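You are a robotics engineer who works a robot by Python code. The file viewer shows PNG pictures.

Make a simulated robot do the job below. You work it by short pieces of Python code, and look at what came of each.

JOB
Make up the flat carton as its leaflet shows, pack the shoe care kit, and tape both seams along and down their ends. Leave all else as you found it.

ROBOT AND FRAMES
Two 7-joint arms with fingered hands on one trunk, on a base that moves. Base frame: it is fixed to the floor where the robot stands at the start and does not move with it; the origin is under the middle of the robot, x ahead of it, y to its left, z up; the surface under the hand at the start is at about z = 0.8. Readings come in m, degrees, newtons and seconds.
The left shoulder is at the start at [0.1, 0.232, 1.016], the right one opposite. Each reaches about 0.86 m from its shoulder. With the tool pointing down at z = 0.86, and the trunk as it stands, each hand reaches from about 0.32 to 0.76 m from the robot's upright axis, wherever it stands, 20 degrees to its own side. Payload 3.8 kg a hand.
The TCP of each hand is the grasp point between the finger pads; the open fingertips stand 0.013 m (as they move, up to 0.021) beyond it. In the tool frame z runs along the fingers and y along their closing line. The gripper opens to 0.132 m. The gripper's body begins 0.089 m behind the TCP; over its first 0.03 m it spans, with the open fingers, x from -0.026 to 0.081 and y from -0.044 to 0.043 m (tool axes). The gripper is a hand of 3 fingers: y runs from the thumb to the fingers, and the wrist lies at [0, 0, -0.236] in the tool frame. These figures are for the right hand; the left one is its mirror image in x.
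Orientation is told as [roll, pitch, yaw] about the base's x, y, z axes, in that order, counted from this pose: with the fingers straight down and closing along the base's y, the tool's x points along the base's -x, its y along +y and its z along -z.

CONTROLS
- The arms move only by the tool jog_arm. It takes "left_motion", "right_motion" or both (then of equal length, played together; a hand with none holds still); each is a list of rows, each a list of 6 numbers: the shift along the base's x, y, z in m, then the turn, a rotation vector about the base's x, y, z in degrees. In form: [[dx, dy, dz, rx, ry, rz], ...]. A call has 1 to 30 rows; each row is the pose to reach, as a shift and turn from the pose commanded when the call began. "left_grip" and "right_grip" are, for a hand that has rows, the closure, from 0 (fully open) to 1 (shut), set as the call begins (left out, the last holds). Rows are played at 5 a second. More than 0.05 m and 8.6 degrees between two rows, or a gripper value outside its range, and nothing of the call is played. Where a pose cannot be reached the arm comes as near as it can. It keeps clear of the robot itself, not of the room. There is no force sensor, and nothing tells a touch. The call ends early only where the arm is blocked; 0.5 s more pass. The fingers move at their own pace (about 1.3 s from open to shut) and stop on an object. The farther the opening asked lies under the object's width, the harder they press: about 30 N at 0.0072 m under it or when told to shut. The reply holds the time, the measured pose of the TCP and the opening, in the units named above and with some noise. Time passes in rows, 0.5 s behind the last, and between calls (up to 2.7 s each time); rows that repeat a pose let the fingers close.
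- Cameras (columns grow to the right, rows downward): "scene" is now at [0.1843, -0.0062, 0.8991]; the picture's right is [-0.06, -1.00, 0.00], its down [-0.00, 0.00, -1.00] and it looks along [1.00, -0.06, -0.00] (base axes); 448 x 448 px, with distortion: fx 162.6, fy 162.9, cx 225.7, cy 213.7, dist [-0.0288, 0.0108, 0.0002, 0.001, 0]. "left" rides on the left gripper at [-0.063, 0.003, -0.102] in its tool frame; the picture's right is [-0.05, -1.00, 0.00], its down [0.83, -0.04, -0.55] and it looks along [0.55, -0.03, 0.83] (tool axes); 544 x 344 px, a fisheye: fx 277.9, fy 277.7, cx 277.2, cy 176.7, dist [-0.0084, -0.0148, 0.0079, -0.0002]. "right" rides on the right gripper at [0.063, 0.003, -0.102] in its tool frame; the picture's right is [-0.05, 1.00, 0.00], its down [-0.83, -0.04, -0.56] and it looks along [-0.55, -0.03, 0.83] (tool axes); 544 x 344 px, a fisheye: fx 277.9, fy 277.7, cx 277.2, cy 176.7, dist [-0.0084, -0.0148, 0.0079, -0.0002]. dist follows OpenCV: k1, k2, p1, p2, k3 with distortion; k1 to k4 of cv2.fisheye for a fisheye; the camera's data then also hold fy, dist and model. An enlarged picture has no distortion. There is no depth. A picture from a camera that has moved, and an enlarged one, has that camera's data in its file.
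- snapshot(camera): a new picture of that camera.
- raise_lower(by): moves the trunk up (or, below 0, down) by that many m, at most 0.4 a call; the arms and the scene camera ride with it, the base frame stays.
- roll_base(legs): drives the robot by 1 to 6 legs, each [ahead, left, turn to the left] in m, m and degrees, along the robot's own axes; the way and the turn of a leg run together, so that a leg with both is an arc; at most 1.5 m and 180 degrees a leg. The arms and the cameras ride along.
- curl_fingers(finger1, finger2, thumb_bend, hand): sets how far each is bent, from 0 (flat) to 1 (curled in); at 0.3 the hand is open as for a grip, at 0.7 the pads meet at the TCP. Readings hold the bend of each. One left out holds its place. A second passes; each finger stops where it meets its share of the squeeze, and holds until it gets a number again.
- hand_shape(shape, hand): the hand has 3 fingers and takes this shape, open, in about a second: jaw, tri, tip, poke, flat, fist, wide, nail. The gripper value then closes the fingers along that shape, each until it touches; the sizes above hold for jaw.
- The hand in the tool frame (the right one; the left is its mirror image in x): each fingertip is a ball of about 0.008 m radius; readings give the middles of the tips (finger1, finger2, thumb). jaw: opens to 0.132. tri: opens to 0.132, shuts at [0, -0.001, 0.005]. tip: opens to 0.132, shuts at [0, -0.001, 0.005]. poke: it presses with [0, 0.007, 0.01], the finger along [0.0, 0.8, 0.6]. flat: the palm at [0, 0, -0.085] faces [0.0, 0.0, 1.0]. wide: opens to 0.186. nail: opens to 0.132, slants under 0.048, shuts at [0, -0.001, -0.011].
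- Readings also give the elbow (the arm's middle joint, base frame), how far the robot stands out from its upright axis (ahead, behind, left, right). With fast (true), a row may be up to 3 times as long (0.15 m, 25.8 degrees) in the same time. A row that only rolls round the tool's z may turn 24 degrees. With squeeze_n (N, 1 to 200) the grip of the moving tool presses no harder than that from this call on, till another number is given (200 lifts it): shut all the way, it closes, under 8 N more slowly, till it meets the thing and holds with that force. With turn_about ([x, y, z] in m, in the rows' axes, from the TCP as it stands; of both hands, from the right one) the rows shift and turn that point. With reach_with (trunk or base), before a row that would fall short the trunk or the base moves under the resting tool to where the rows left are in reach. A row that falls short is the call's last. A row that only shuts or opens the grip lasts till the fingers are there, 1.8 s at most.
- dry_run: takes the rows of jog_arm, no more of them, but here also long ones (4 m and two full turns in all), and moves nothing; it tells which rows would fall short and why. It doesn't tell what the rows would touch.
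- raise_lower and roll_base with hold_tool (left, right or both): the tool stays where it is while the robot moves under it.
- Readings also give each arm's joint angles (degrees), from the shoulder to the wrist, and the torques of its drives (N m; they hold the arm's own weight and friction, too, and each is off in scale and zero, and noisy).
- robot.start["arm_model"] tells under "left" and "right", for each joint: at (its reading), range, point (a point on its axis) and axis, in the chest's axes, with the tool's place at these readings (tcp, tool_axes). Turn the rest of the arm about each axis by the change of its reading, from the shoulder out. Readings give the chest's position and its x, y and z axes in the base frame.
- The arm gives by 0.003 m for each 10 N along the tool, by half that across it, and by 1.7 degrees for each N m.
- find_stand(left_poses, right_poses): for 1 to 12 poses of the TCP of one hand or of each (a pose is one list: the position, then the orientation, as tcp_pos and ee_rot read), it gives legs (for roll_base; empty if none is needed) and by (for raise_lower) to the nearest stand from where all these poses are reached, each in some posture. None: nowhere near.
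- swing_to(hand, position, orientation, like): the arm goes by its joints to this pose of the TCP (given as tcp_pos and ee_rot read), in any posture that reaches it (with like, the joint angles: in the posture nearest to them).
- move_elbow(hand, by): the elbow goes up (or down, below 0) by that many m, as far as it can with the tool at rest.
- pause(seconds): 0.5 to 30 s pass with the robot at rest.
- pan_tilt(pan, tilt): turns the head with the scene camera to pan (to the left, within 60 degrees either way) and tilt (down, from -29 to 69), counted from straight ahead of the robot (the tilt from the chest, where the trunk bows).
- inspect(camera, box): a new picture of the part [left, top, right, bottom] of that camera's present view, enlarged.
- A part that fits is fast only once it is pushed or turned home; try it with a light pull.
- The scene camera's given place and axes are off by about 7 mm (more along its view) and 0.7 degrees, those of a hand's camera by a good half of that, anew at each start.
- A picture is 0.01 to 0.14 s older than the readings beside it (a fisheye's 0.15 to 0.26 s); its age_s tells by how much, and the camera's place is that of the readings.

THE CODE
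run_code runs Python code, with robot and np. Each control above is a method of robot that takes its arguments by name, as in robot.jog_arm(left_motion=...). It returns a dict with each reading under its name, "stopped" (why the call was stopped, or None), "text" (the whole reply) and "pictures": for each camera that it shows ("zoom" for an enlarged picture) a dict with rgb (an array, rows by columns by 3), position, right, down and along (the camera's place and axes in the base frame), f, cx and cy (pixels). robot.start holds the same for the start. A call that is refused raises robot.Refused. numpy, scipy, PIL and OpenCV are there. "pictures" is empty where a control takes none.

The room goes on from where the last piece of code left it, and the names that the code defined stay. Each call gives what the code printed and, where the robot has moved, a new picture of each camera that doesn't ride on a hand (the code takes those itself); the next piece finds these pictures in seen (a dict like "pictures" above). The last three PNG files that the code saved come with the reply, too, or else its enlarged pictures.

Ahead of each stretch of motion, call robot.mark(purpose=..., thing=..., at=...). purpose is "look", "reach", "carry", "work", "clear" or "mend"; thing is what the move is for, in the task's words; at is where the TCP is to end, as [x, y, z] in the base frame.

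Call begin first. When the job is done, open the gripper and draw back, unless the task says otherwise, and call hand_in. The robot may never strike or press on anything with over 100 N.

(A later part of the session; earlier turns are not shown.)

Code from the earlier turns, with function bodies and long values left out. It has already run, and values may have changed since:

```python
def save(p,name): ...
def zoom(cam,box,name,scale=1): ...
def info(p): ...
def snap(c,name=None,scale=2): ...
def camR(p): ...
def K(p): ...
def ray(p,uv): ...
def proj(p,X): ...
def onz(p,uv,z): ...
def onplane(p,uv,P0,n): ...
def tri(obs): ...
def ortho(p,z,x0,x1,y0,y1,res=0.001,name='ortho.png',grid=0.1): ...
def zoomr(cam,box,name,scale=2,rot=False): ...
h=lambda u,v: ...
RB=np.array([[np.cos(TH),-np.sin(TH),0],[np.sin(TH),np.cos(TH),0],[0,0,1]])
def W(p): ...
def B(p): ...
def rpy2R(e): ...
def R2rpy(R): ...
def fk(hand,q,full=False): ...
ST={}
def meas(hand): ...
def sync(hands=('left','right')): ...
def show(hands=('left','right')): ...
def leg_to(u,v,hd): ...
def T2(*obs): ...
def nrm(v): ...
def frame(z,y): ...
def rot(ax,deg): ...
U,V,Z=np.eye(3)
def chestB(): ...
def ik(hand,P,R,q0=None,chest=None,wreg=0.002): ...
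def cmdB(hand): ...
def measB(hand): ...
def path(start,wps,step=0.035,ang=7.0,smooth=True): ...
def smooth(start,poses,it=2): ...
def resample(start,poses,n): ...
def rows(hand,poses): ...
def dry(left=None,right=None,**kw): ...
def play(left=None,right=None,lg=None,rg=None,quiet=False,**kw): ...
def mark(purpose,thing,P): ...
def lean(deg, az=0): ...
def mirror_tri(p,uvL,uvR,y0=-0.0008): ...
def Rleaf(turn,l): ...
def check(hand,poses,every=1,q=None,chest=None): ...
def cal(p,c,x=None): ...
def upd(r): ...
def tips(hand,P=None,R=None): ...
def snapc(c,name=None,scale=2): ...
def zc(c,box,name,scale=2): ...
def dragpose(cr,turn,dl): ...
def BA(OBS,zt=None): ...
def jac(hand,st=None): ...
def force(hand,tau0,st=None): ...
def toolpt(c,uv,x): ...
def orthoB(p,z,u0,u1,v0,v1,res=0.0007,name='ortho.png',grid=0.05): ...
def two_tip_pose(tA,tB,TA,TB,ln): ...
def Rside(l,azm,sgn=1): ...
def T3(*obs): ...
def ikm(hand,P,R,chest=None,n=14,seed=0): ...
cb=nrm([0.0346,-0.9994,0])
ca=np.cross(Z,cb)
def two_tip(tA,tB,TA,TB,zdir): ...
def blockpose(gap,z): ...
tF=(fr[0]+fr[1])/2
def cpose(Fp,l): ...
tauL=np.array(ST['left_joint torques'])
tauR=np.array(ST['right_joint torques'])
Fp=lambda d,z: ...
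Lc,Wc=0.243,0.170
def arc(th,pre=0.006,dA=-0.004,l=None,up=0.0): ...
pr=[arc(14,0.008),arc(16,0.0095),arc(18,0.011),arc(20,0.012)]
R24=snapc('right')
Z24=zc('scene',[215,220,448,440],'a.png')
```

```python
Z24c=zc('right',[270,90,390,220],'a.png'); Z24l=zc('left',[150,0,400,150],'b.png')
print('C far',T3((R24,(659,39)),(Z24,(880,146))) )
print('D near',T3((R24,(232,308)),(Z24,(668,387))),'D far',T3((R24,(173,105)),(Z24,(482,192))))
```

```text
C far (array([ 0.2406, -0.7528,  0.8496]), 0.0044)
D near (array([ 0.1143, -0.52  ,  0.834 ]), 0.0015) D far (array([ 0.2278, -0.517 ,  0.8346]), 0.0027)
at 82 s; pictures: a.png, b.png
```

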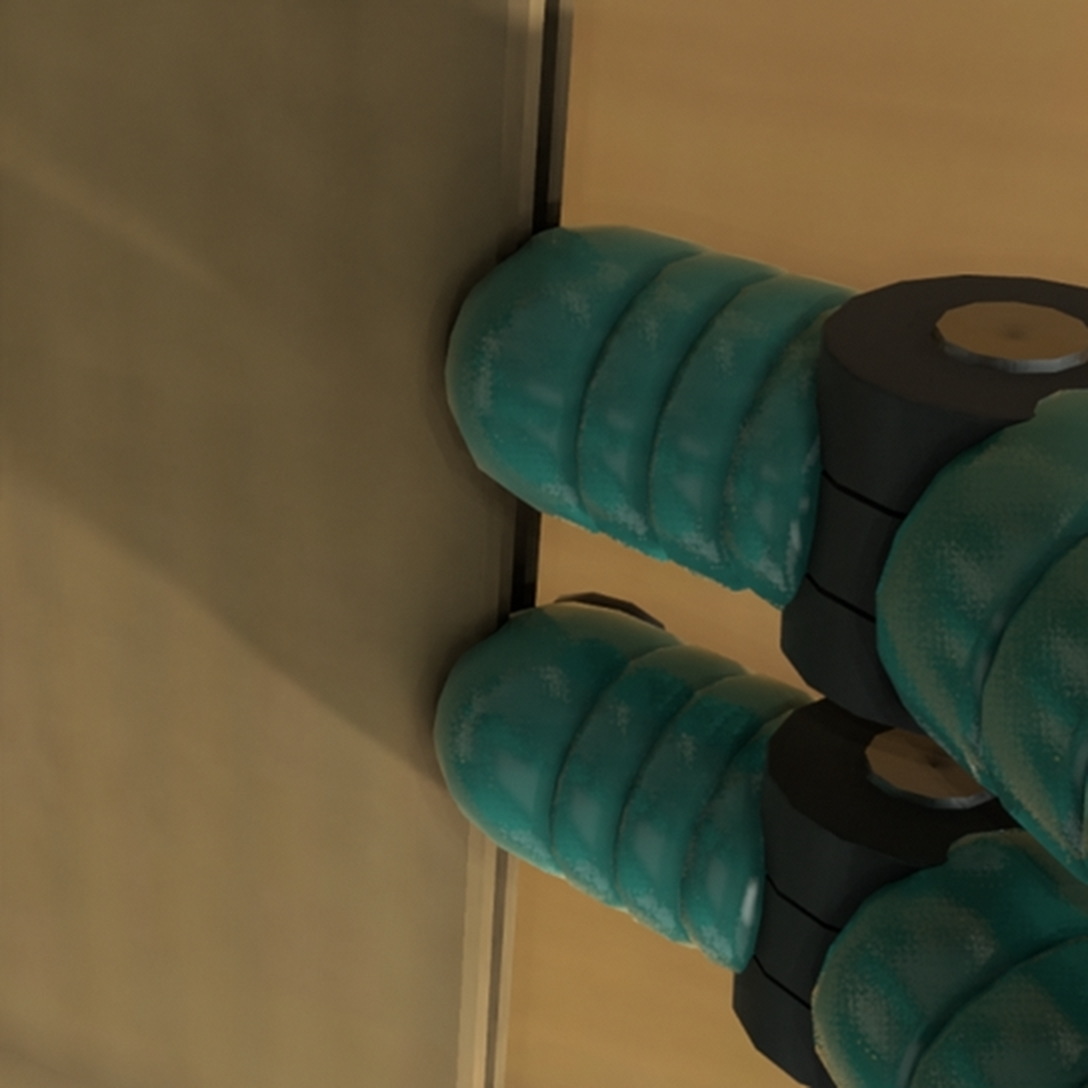

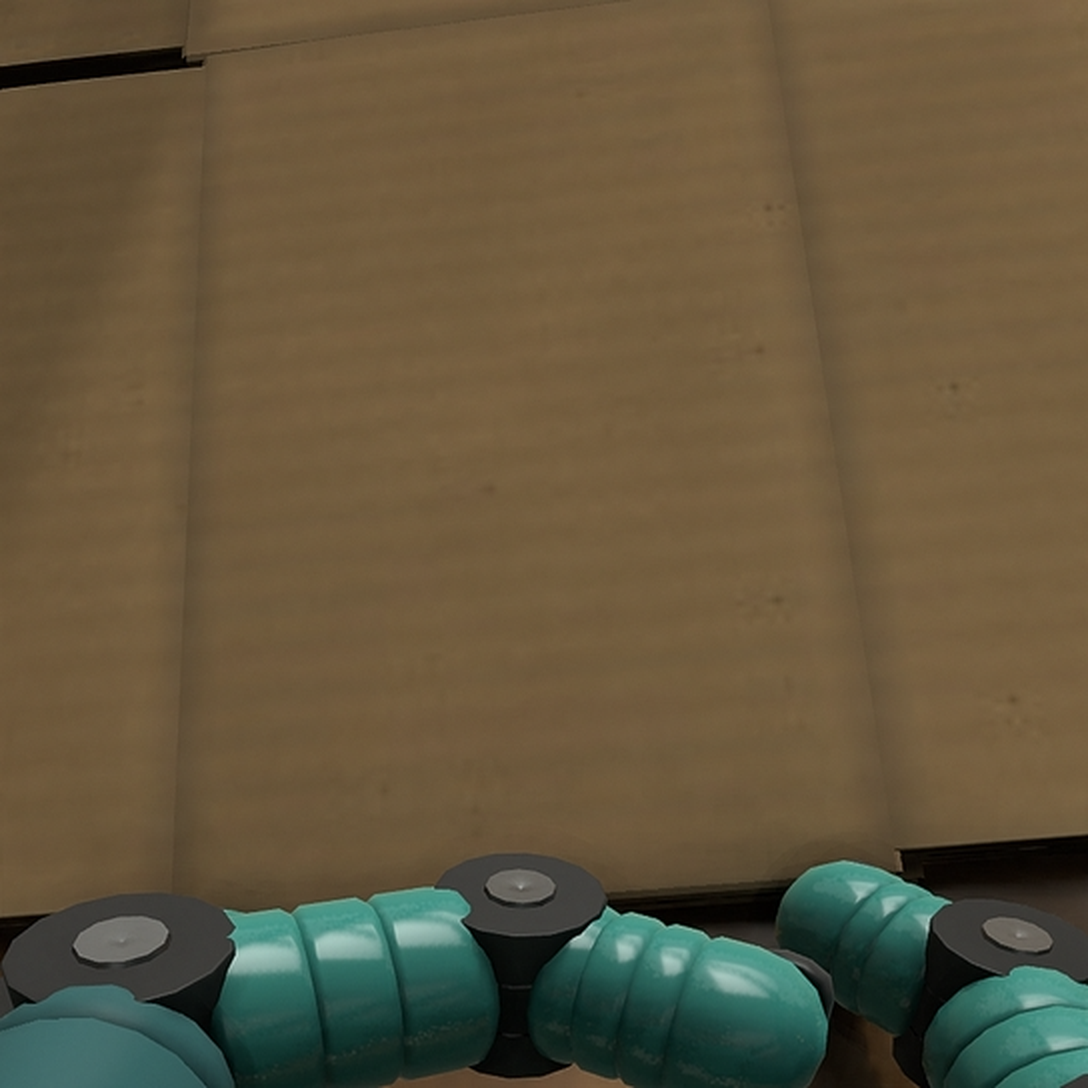

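```python
Pl0,Rl0=cmdB('left'); Pr0,Rr0=cmdB('right')
E=Pr0+Rr0@tF+0.008*(-cb*np.cos(np.radians(45))-Z*np.sin(np.radians(45)))
sgn=1 if (rot(ca,10)@Rr0)[2,2]>Rr0[2,2] else -1
pl=[];pr=[]
for t in (0.04,0.12,0.24,0.38,0.53,0.68,0.81,0.91,0.97,1):
    sh=-cb*0.09*t; Rq=rot(ca,sgn*24*t)
    pl.append((Pl0+sh+Z*0.0005,Rl0)); pr.append((E+sh+Rq@(Pr0-E),Rq@Rr0))
check('right',pr,5); r=dry(pl,pr)
if 'every row is in reach' in r['text']:
    mark('work','open the flat carton',pr[-1][0])
    play(pl,pr); print(tips('left').round(4),tips('right').round(4),force('left',tauL),force('right',tauR),ST['stands out'])
    R25=snapc('right'); Z25=zc('right',[270,90,390,220],'a.png')
```

```text
0 [ 0.179 -0.732  0.875] {'q': array([ 71.,  87., -90.,  74., 137., -67.,  74.]), 'ep': 0.0, 'er': 0.0, 'elb': array([-0.08, -0.81,  1.21]), 'wr': array([ 0.18, -0.84,  1.08])}
5 [ 0.177 -0.681  0.878] {'q': array([ 65.,  83., -86.,  71., 151., -71.,  67.]), 'ep': 0.0, 'er': 0.0, 'elb': array([-0.08, -0.81,  1.19]), 'wr': array([ 0.18, -0.84,  1.05])}
9 [ 0.177 -0.655  0.879] {'q': array([ 61.,  81., -84.,  70., 158., -73.,  63.]), 'ep': 0.0, 'er': 0.0, 'elb': array([-0.08, -0.8 ,  1.17]), 'wr': array([ 0.18, -0.84,  1.03])}
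every row is in reach
left fingertips at the last pose, as now bent (base frame): [[0.496, -0.028, 0.844], [0.563, -0.042, 0.81], [0.481, -0.055, 0.81]]
right fingertips at the last pose, as now bent (base frame): [[0.601, -0.45, 0.855], [0.578, -0.454, 0.855], [0.584, -0.42, 0.897]]
t 84.8 stopped: None | base uv [-0.247 -0.275] hd 0.2 chest [-0.265 -0.278  1.183]
  left P [ 0.1625 -0.2548  0.8186] z [ 0.03 -0.83 -0.56] y [ 0.99 -0.04  0.12] w 0.0309 bend [0.95, 0.5, 0.36] q [91.7, 46.5, -126.2, 97.6, -133.3, -23.3, -71.8] elb [0.07 0.1  1.19] ('err', array([0.    , 0.0036, 0.0015]))
  right P [ 0.176  -0.6616  0.8803] z [-0.02  0.76 -0.64] y [ 0.02 -0.64 -0.76] w 0.0328 bend [0.6, 0.6, 0.6] q [57.0, 81.2, -77.0, 69.0, 153.8, -74.5, 65.4] elb [-0.08 -0.81  1.17] ('err', array([-0.0007, -0.0061,  0.0015]))
[[ 0.1396 -0.2315  0.8456]
 [ 0.2049 -0.2537  0.8108]
 [ 0.1207 -0.2569  0.8112]] [[ 0.1879 -0.673   0.8585]
 [ 0.1644 -0.6737  0.8588]
 [ 0.1753 -0.6417  0.8979]] [-2.2 10.2 10.3  0.4 -0.1  0. ] [  3.7 -17.7  -1.1   0.5   0.2   0.3] [0.512, 0.28, 0.447, 0.628]
at 85 s; pictures: scene, right.png, a.png
```

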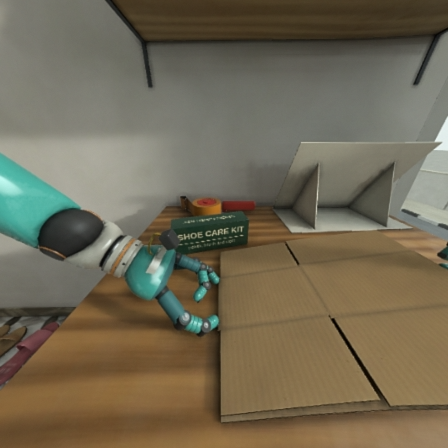

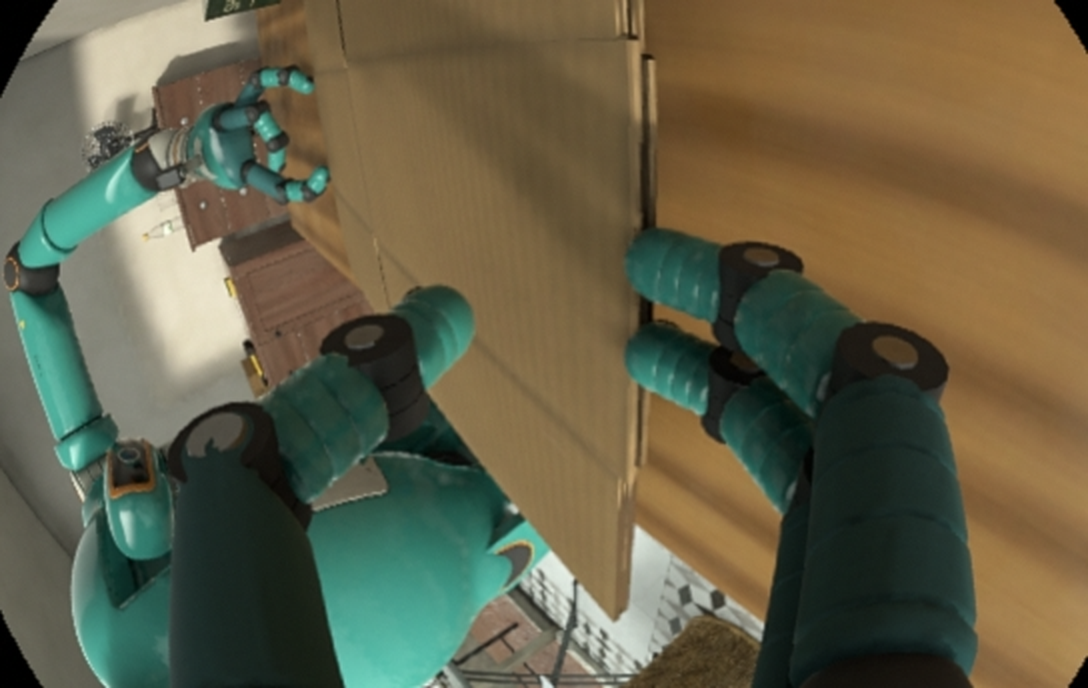

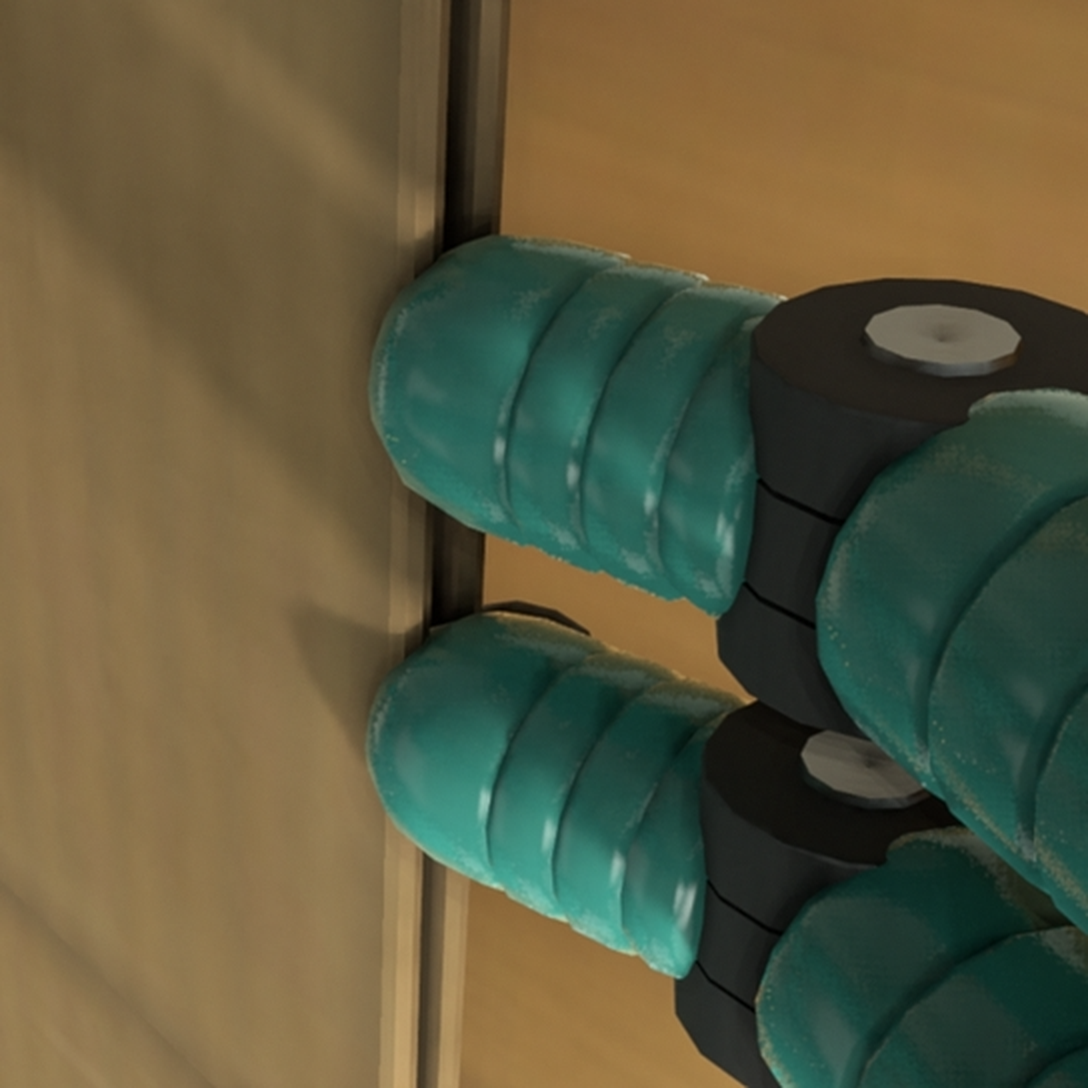

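```python
Pr0,Rr0=cmdB('right')
dv=-cb*0.008+Z*0.002
mark('work','open the flat carton',Pr0+dv)
play(None,[(Pr0+dv*t,Rr0) for t in(0.33,0.66,1)]); print(tips('left').round(4),tips('right').round(4),force('left',tauL),force('right',tauR))
R26=snapc('right'); Z26=zc('scene',[190,200,448,440],'a.png')
```

```text
t 85.9 stopped: None | base uv [-0.247 -0.274] hd 0.2 chest [-0.265 -0.276  1.183]
  right P [ 0.1766 -0.6553  0.8822] z [-0.03  0.76 -0.65] y [ 0.02 -0.65 -0.76] w 0.0347 bend [0.59, 0.59, 0.6] q [54.2, 81.1, -71.4, 70.9, 150.4, -74.2, 68.5] elb [-0.09 -0.81  1.16] ('err', array([ 0.0002, -0.0078,  0.0014]))
[[ 0.1393 -0.2298  0.8455]
 [ 0.2046 -0.252   0.8106]
 [ 0.1196 -0.2535  0.8114]] [[ 0.1895 -0.6682  0.8593]
 [ 0.1646 -0.6682  0.8587]
 [ 0.176  -0.6353  0.8997]] [-2.4 14.1 11.4  0.5 -0.1 -0. ] [  4.4 -17.5  -0.6   0.4   0.3   0.4]
at 86 s; pictures: scene, right.png, a.png
```

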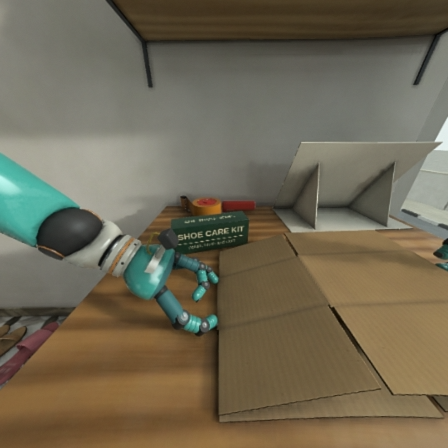

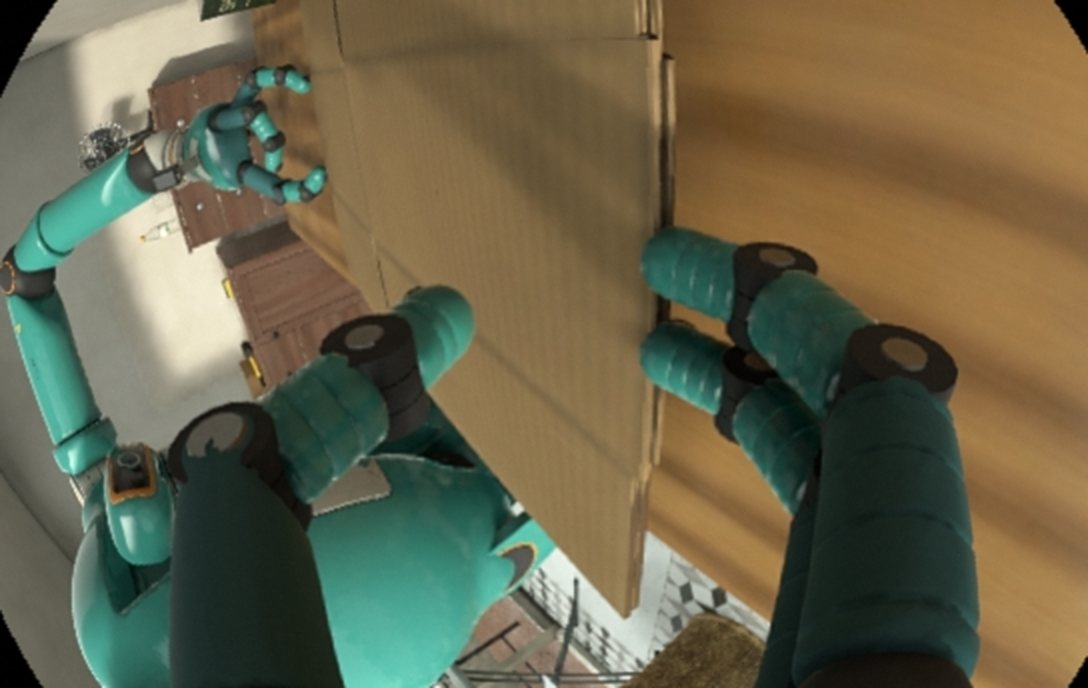

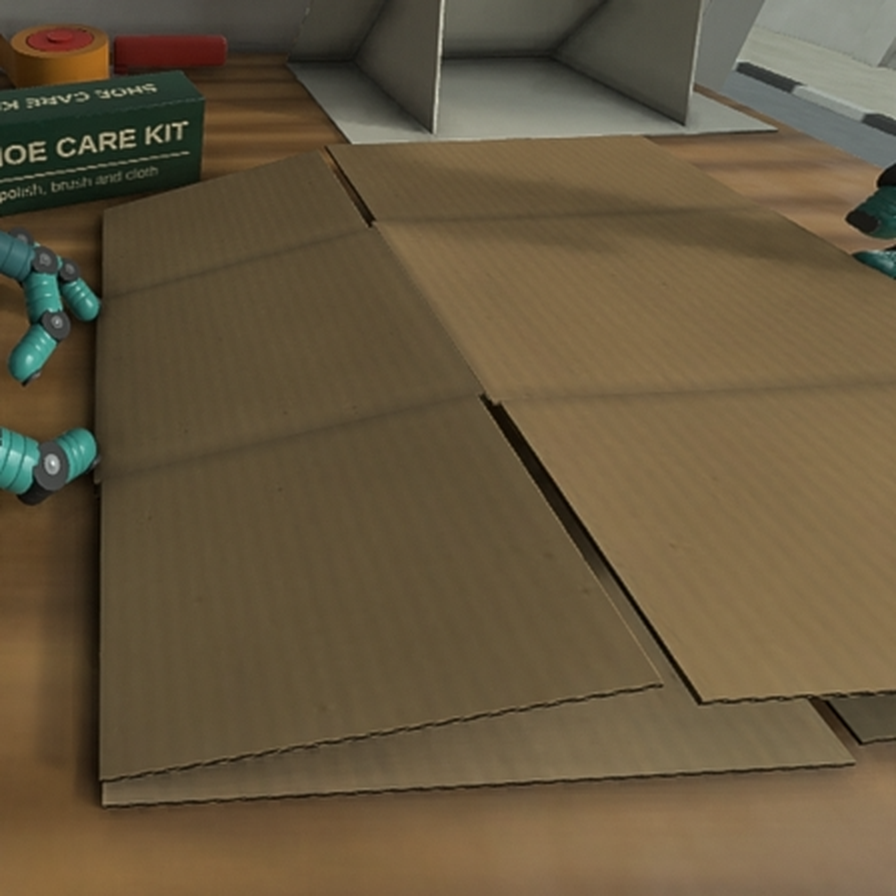

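```python
Pr0,Rr0=cmdB('right'); th0=18.5
def arc2(th,l=0):
    t=np.radians(th);t0=np.radians(th0); rel=0.011*min(1,(th-th0)/18)
    ac=nrm(cb*(Lc+Wc*np.cos(t))+Z*Wc*np.sin(t))
    F=Pr0+Rr0@tF+cb*Wc*(np.cos(t)-np.cos(t0))+Z*Wc*(np.sin(t)-np.sin(t0))+cb*rel
    R=rot(ca,-sgn*l)@Rr0
    return (F-R@tF,R)
pr=[arc2(t) for t in(20,23,27,32,38,44,50,56,60)]
r=dry(None,pr)
mark('work','open the flat carton',pr[-1][0])
play(None,pr); print(tips('left').round(4),tips('right').round(4),force('left',tauL),force('right',tauR))
R27=snapc('right')
```

```text
every row is in reach
right fingertips at the last pose, as now bent (base frame): [[0.59, -0.378, 0.952], [0.566, -0.382, 0.951], [0.572, -0.348, 0.992]]
t 88.2 stopped: None | base uv [-0.247 -0.274] hd 0.2 chest [-0.265 -0.276  1.183]
  right P [ 0.1749 -0.5818  0.9764] z [-0.03  0.77 -0.64] y [ 0.02 -0.64 -0.77] w 0.0329 bend [0.6, 0.61, 0.6] q [58.5, 87.9, -63.8, 89.8, 147.7, -69.6, 86.3] elb [-0.1  -0.82  1.21] ('err', array([0.0008, 0.0005, 0.0023]))
[[ 0.1404 -0.2329  0.8459]
 [ 0.2058 -0.2551  0.8112]
 [ 0.122  -0.2587  0.8114]] [[ 0.187  -0.5932  0.9549]
 [ 0.1633 -0.5936  0.9551]
 [ 0.1742 -0.562   0.9942]] [ 0.1  5.   6.   0.3 -0.  -0. ] [ 1.9 -6.6 -0.6  0.3  0.3  0.2]
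at 88 s; pictures: scene, right.png
```

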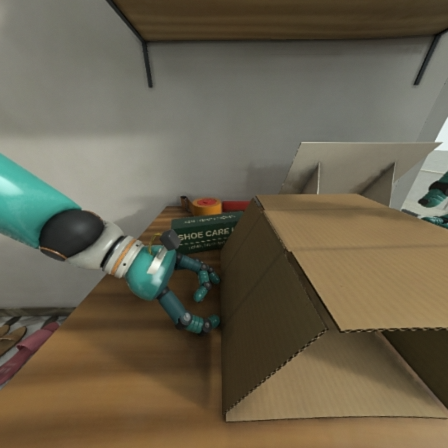

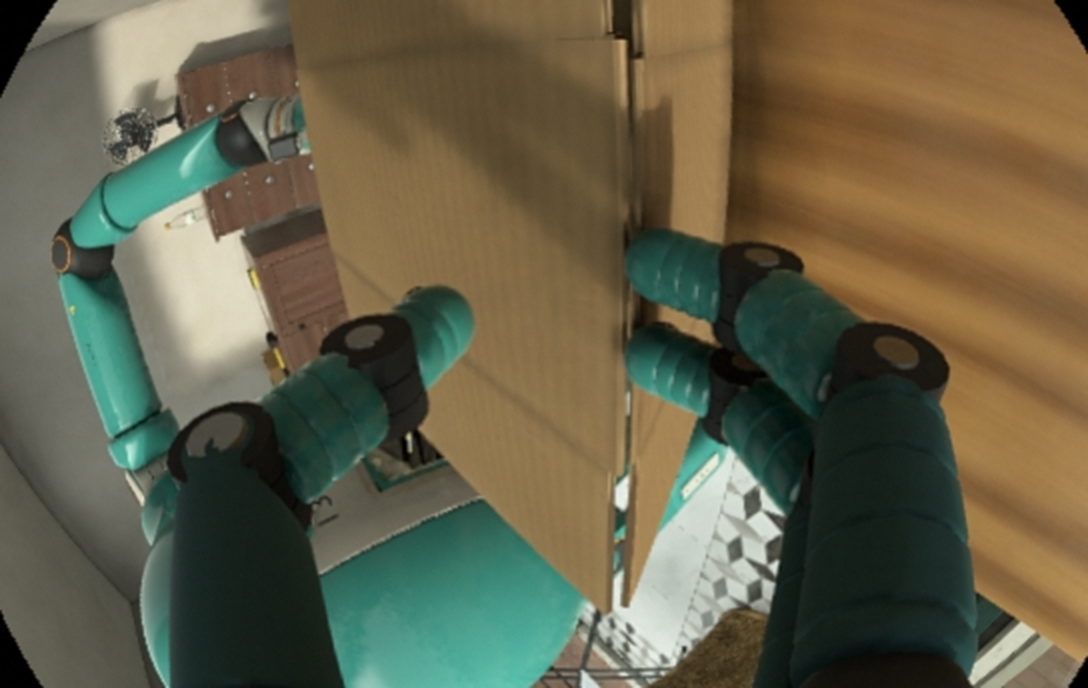

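```python
P,R=measB('left'); 
for pt in([-0.081,0.02,-0.089],[-0.081,-0.02,-0.089],[-0.081,-0.02,-0.12],[-0.022,0.0,-0.02]):
    X=P+R@np.array(pt); print(X.round(3),np.degrees(np.arctan2(X[1]+0.268,X[2]-0.8)).round(1))
pr=[arc2(t) for t in(64,70,77,84,91,97,101,103)]
mark('work','open the flat carton',pr[-1][0])
play(None,pr); print(tips('right').round(4),force('left',tauL),force('right',tauR))
R28=snapc('right'); S28=snapc('scene','a.png')
```

```text
[ 0.171 -0.228  0.938] 16.2
[ 0.131 -0.227  0.933] 17.3
[ 0.13  -0.201  0.95 ] 24.1
[ 0.16  -0.252  0.848] 18.6
t 90.2 stopped: None | base uv [-0.247 -0.274] hd 0.2 chest [-0.265 -0.276  1.183]
  right P [ 0.1696 -0.4572  0.9947] z [-0.03  0.77 -0.63] y [ 0.02 -0.63 -0.77] w 0.0335 bend [0.6, 0.6, 0.6] q [64.5, 82.2, -63.6, 105.6, 138.8, -55.3, 106.0] elb [-0.07 -0.8   1.2 ] ('err', array([-0.0002,  0.002 ,  0.0022]))
[[ 0.1818 -0.4685  0.9732]
 [ 0.1581 -0.4689  0.9733]
 [ 0.1689 -0.4375  1.0125]] [-0.5  3.1  4.2  0.4  0.   0.1] [ 1.4 -8.5 -0.1  0.5  0.4  0.3]
at 90 s; pictures: scene, right.png, a.png
```

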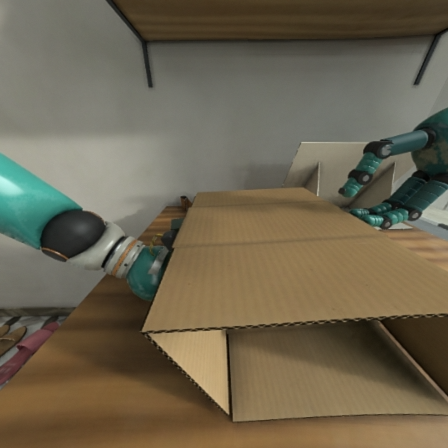

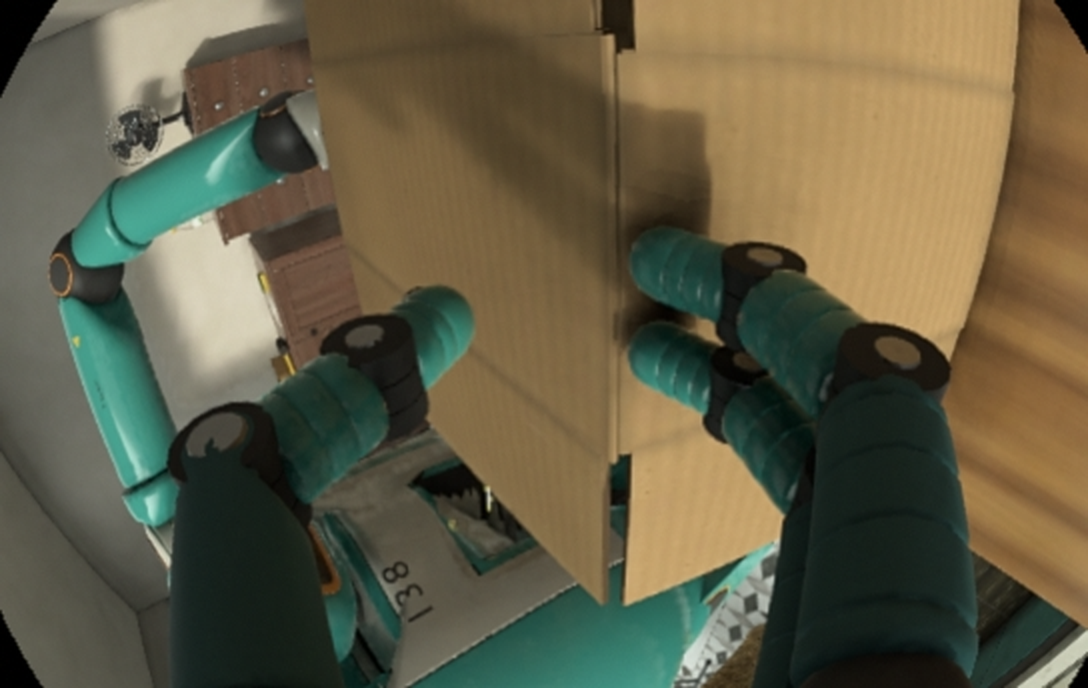

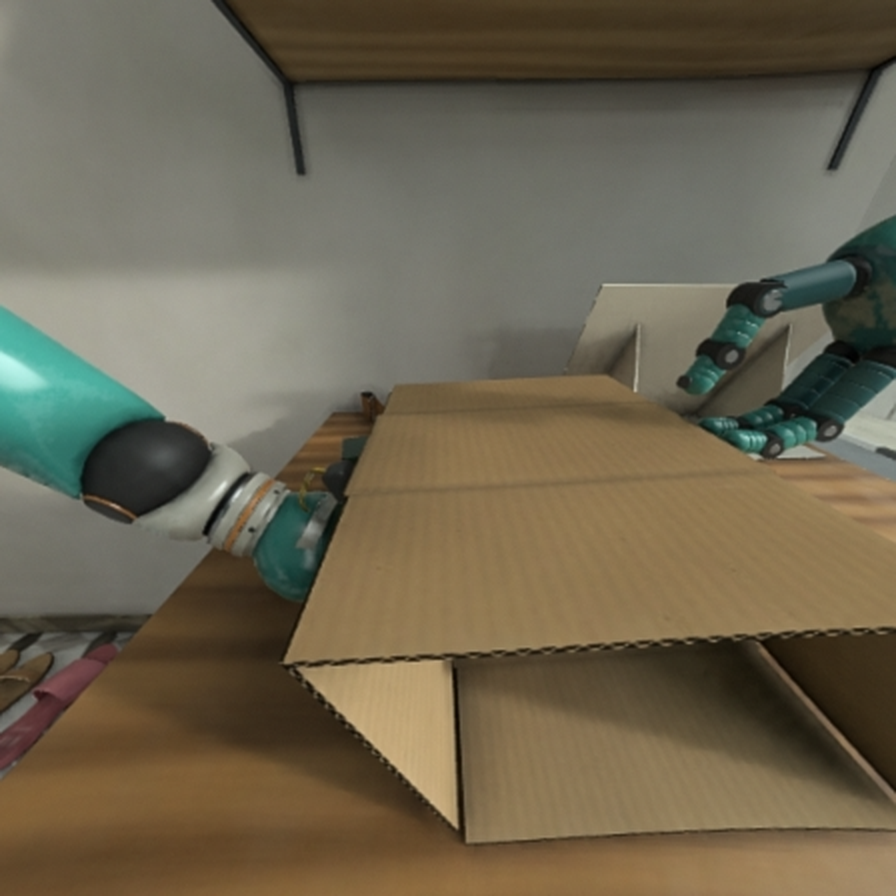

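```python
def theta_from(p,uvTop,uvBot,u=None):
    u=u or 0.025
    a=B(onplane(p,[h(*uvTop),h(*uvBot)],W([u,0,0]),RB@U)); d=a[0]-a[1]; return a.round(3),np.degrees(np.arctan2(d[2],-d[1])).round(1)
print(theta_from(S28,(283,663),(466,840)))
pr=[arc2(t) for t in(101,97,92,87,84)]
mark('work','open the flat carton',pr[-1][0])
play(None,pr); print(tips('right').round(4),force('left',tauL),force('right',tauR))
R29=snapc('right'); S29=snapc('scene','a.png')
```

```text
(array([[ 0.025, -0.217,  0.955],
       [ 0.025, -0.282,  0.791]]), np.float64(111.7))
t 91.8 stopped: None | base uv [-0.247 -0.274] hd 0.2 chest [-0.264 -0.276  1.183]
  right P [ 0.1733 -0.5157  0.9958] z [-0.03  0.77 -0.63] y [ 0.02 -0.63 -0.77] w 0.0333 bend [0.6, 0.6, 0.6] q [62.4, 86.7, -63.2, 100.0, 144.5, -62.0, 97.1] elb [-0.09 -0.81  1.21] ('err', array([ 0.0016, -0.0006, -0.0002]))
[[ 0.1854 -0.527   0.9742]
 [ 0.1617 -0.5275  0.9745]
 [ 0.1726 -0.496   1.0136]] [ 0.6 -0.4  3.5 -0.   0.1 -0.1] [ 1.7 -6.8 -0.8  0.4  0.4  0.3]
at 92 s; pictures: scene, right.png, a.png
```

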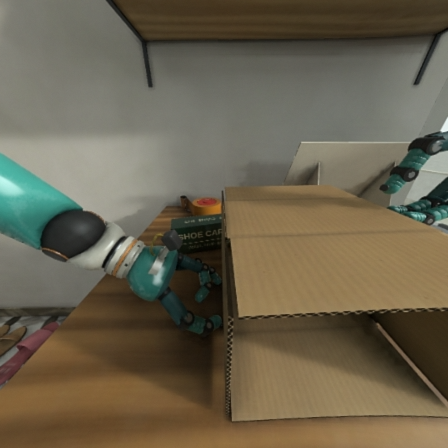

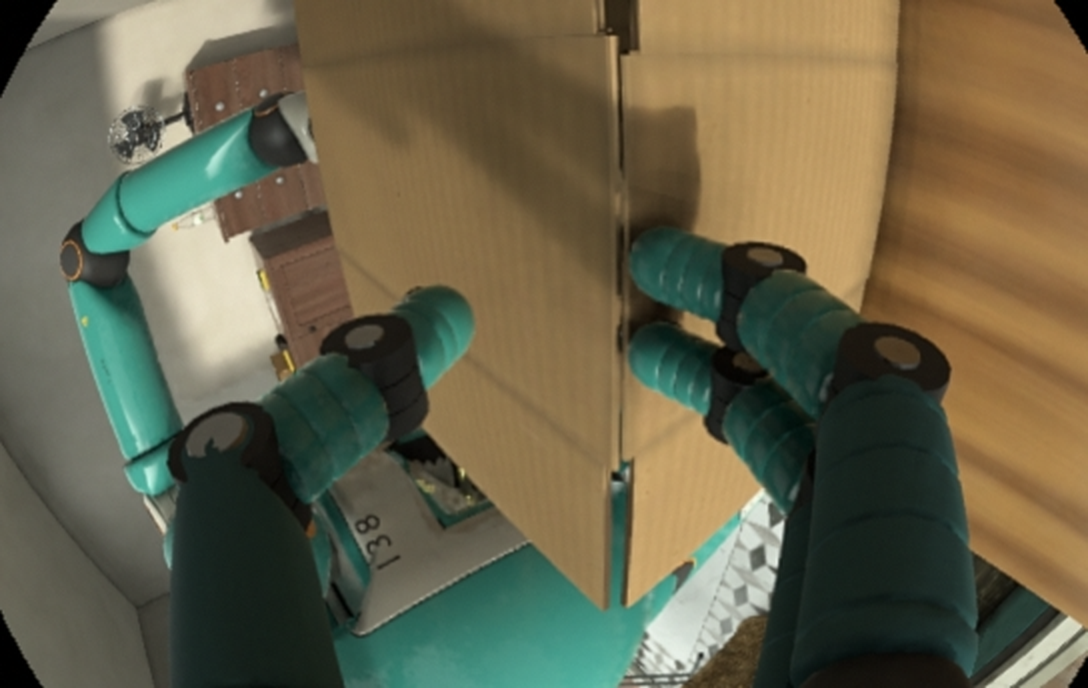

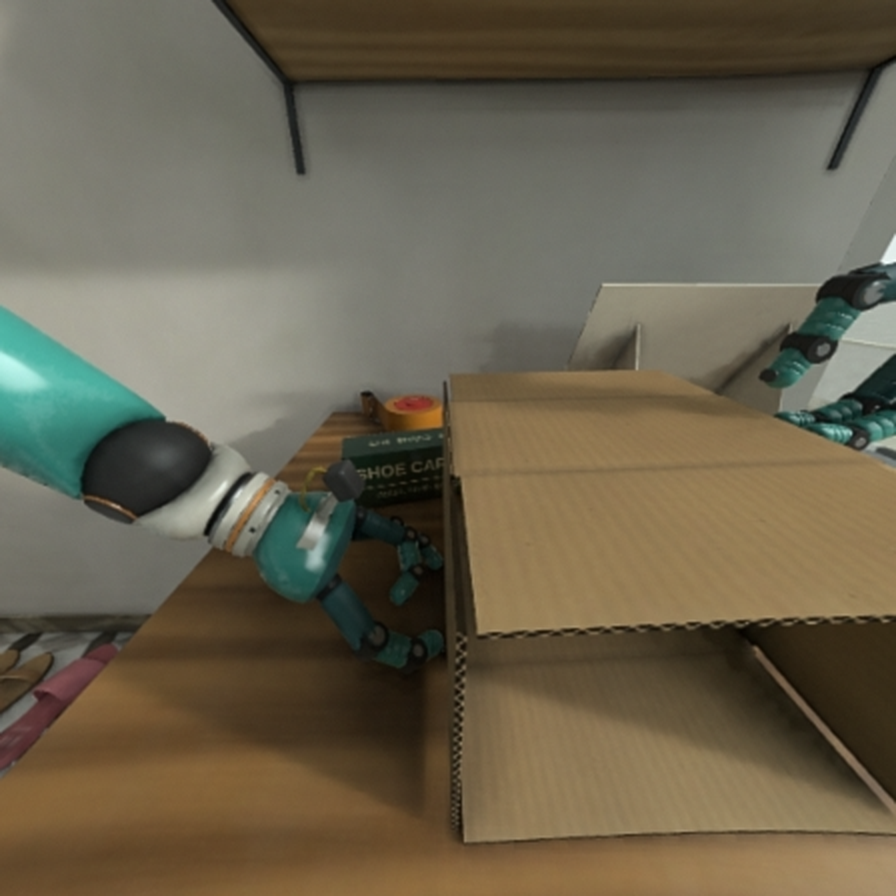

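```python
print(theta_from(S29,(463,637),(458,836)))
pr=[arc2(t) for t in(81,76,72)]
mark('work','open the flat carton',pr[-1][0])
play(None,pr); print(tips('right').round(4),force('left',tauL),force('right',tauR))
R30=snapc('right'); S30=snapc('scene','a.png')
```

```text
(array([[ 0.025, -0.279,  0.969],
       [ 0.025, -0.278,  0.796]]), np.float64(89.8))
t 92.8 stopped: None | base uv [-0.247 -0.274] hd 0.2 chest [-0.264 -0.276  1.182]
  right P [ 0.1735 -0.5514  0.991 ] z [-0.03  0.77 -0.63] y [ 0.02 -0.63 -0.77] w 0.0332 bend [0.6, 0.6, 0.6] q [59.8, 88.0, -62.3, 95.2, 146.5, -66.3, 91.7] elb [-0.1  -0.81  1.21] ('err', array([ 0.0006, -0.0016,  0.0024]))
[[ 0.1856 -0.5627  0.9694]
 [ 0.1619 -0.5632  0.9696]
 [ 0.1728 -0.5318  1.0089]] [ 0.3 -1.3  1.4  0.2 -0.   0. ] [ 1.2 -5.2 -1.3  0.5  0.2  0.2]
at 93 s; pictures: scene, right.png, a.png
```

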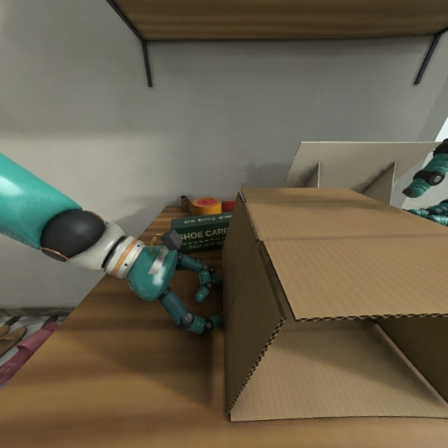

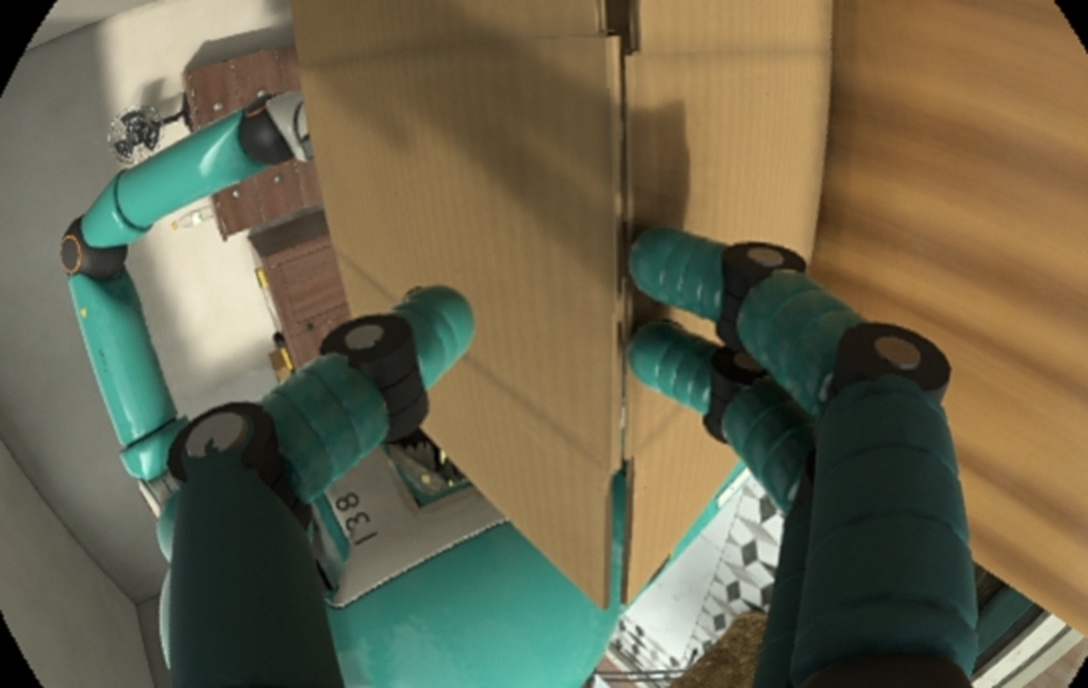

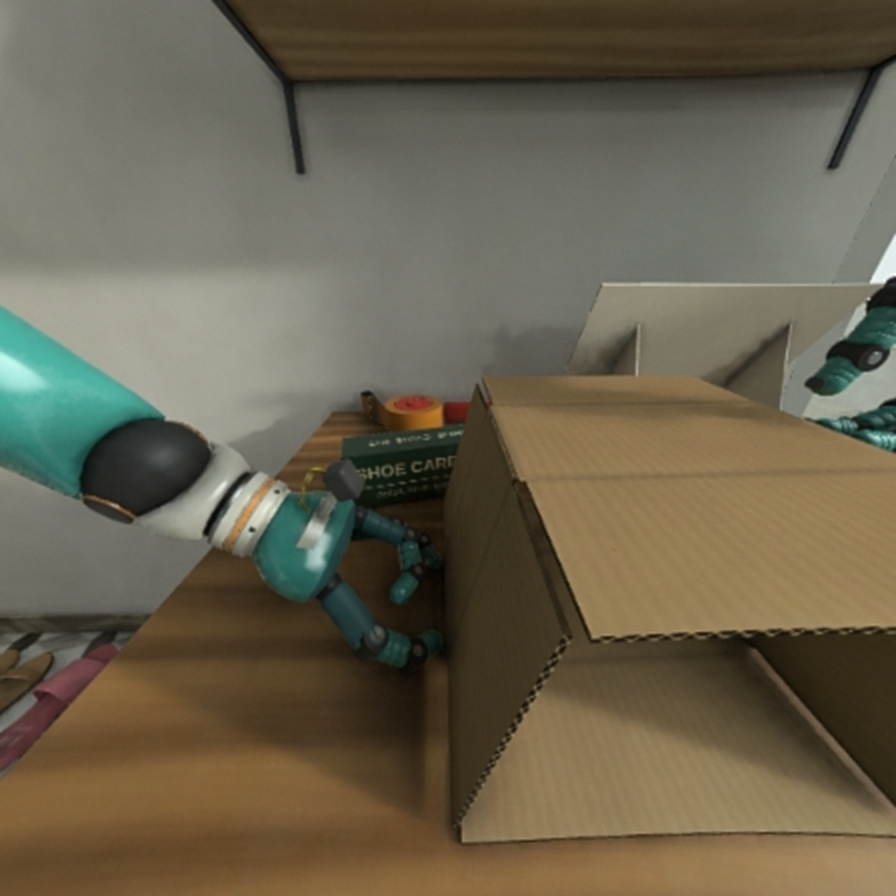

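```python
print(theta_from(S30,(568,637),(457,829)))
Z30=zc('right',[270,90,390,220],'a.png'); Z30s=zc('scene',[385,185,448,240],'b.png')
```

```text
(array([[ 0.025, -0.312,  0.969],
       [ 0.025, -0.277,  0.806]]), np.float64(78.0))
at 93 s; pictures: a.png, b.png
```

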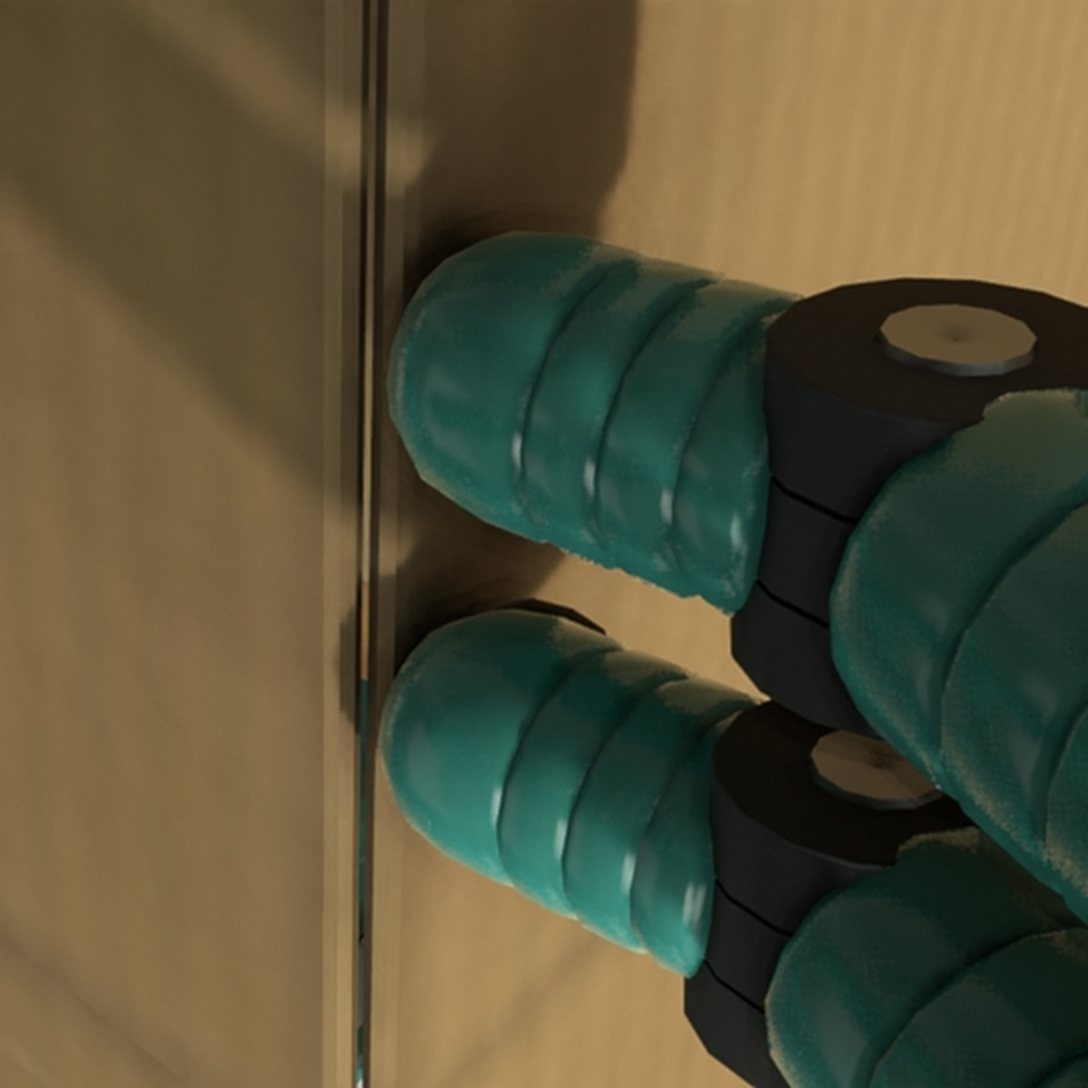

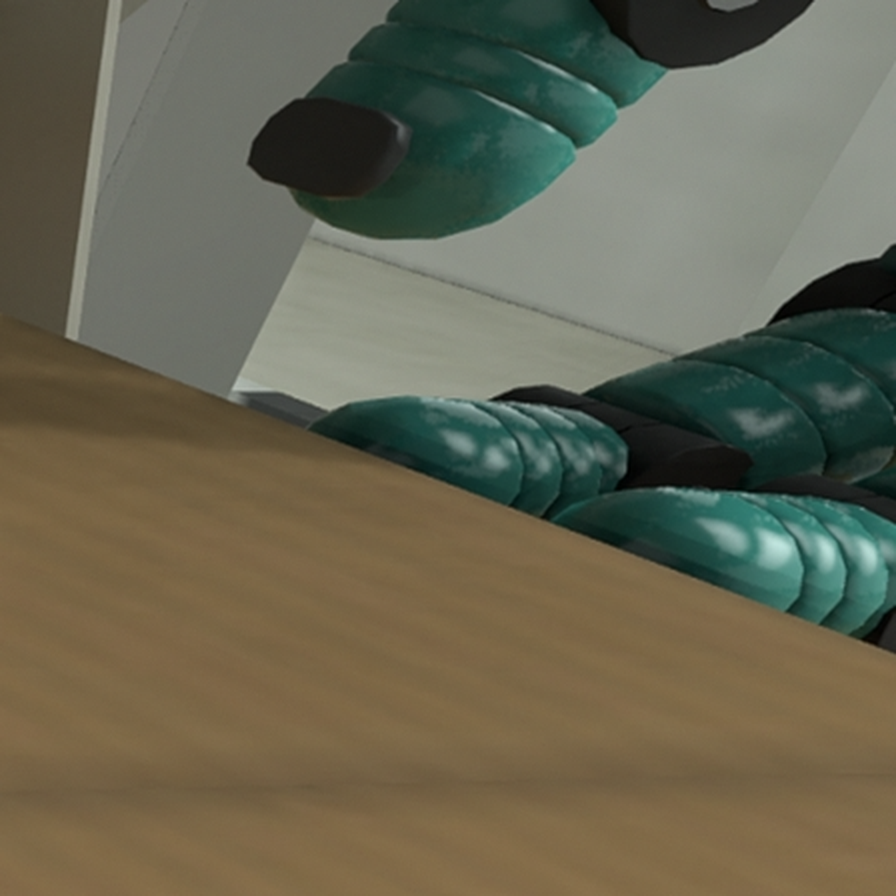

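```python
pr=[arc2(t) for t in(69,64,60)]
mark('work','open the flat carton',pr[-1][0])
play(None,pr); print(tips('right').round(4),force('left',tauL),force('right',tauR))
R31=snapc('right'); S31=snapc('scene','a.png')
```

```text
t 93.8 stopped: None | base uv [-0.247 -0.274] hd 0.2 chest [-0.264 -0.276  1.182]
  right P [ 0.1726 -0.584   0.975 ] z [-0.03  0.77 -0.63] y [ 0.02 -0.63 -0.77] w 0.0333 bend [0.6, 0.6, 0.6] q [57.0, 88.1, -62.1, 90.1, 147.6, -69.8, 86.2] elb [-0.1  -0.81  1.2 ] ('err', array([-0.0015, -0.0017,  0.0009]))
[[ 0.1847 -0.5953  0.9534]
 [ 0.161  -0.5957  0.9536]
 [ 0.1719 -0.5643  0.9929]] [ 0.4 -0.8  1.5  0.1 -0.  -0. ] [ 1.8 -4.6 -1.5  0.5  0.2  0.3]
at 94 s; pictures: scene, right.png, a.png
```

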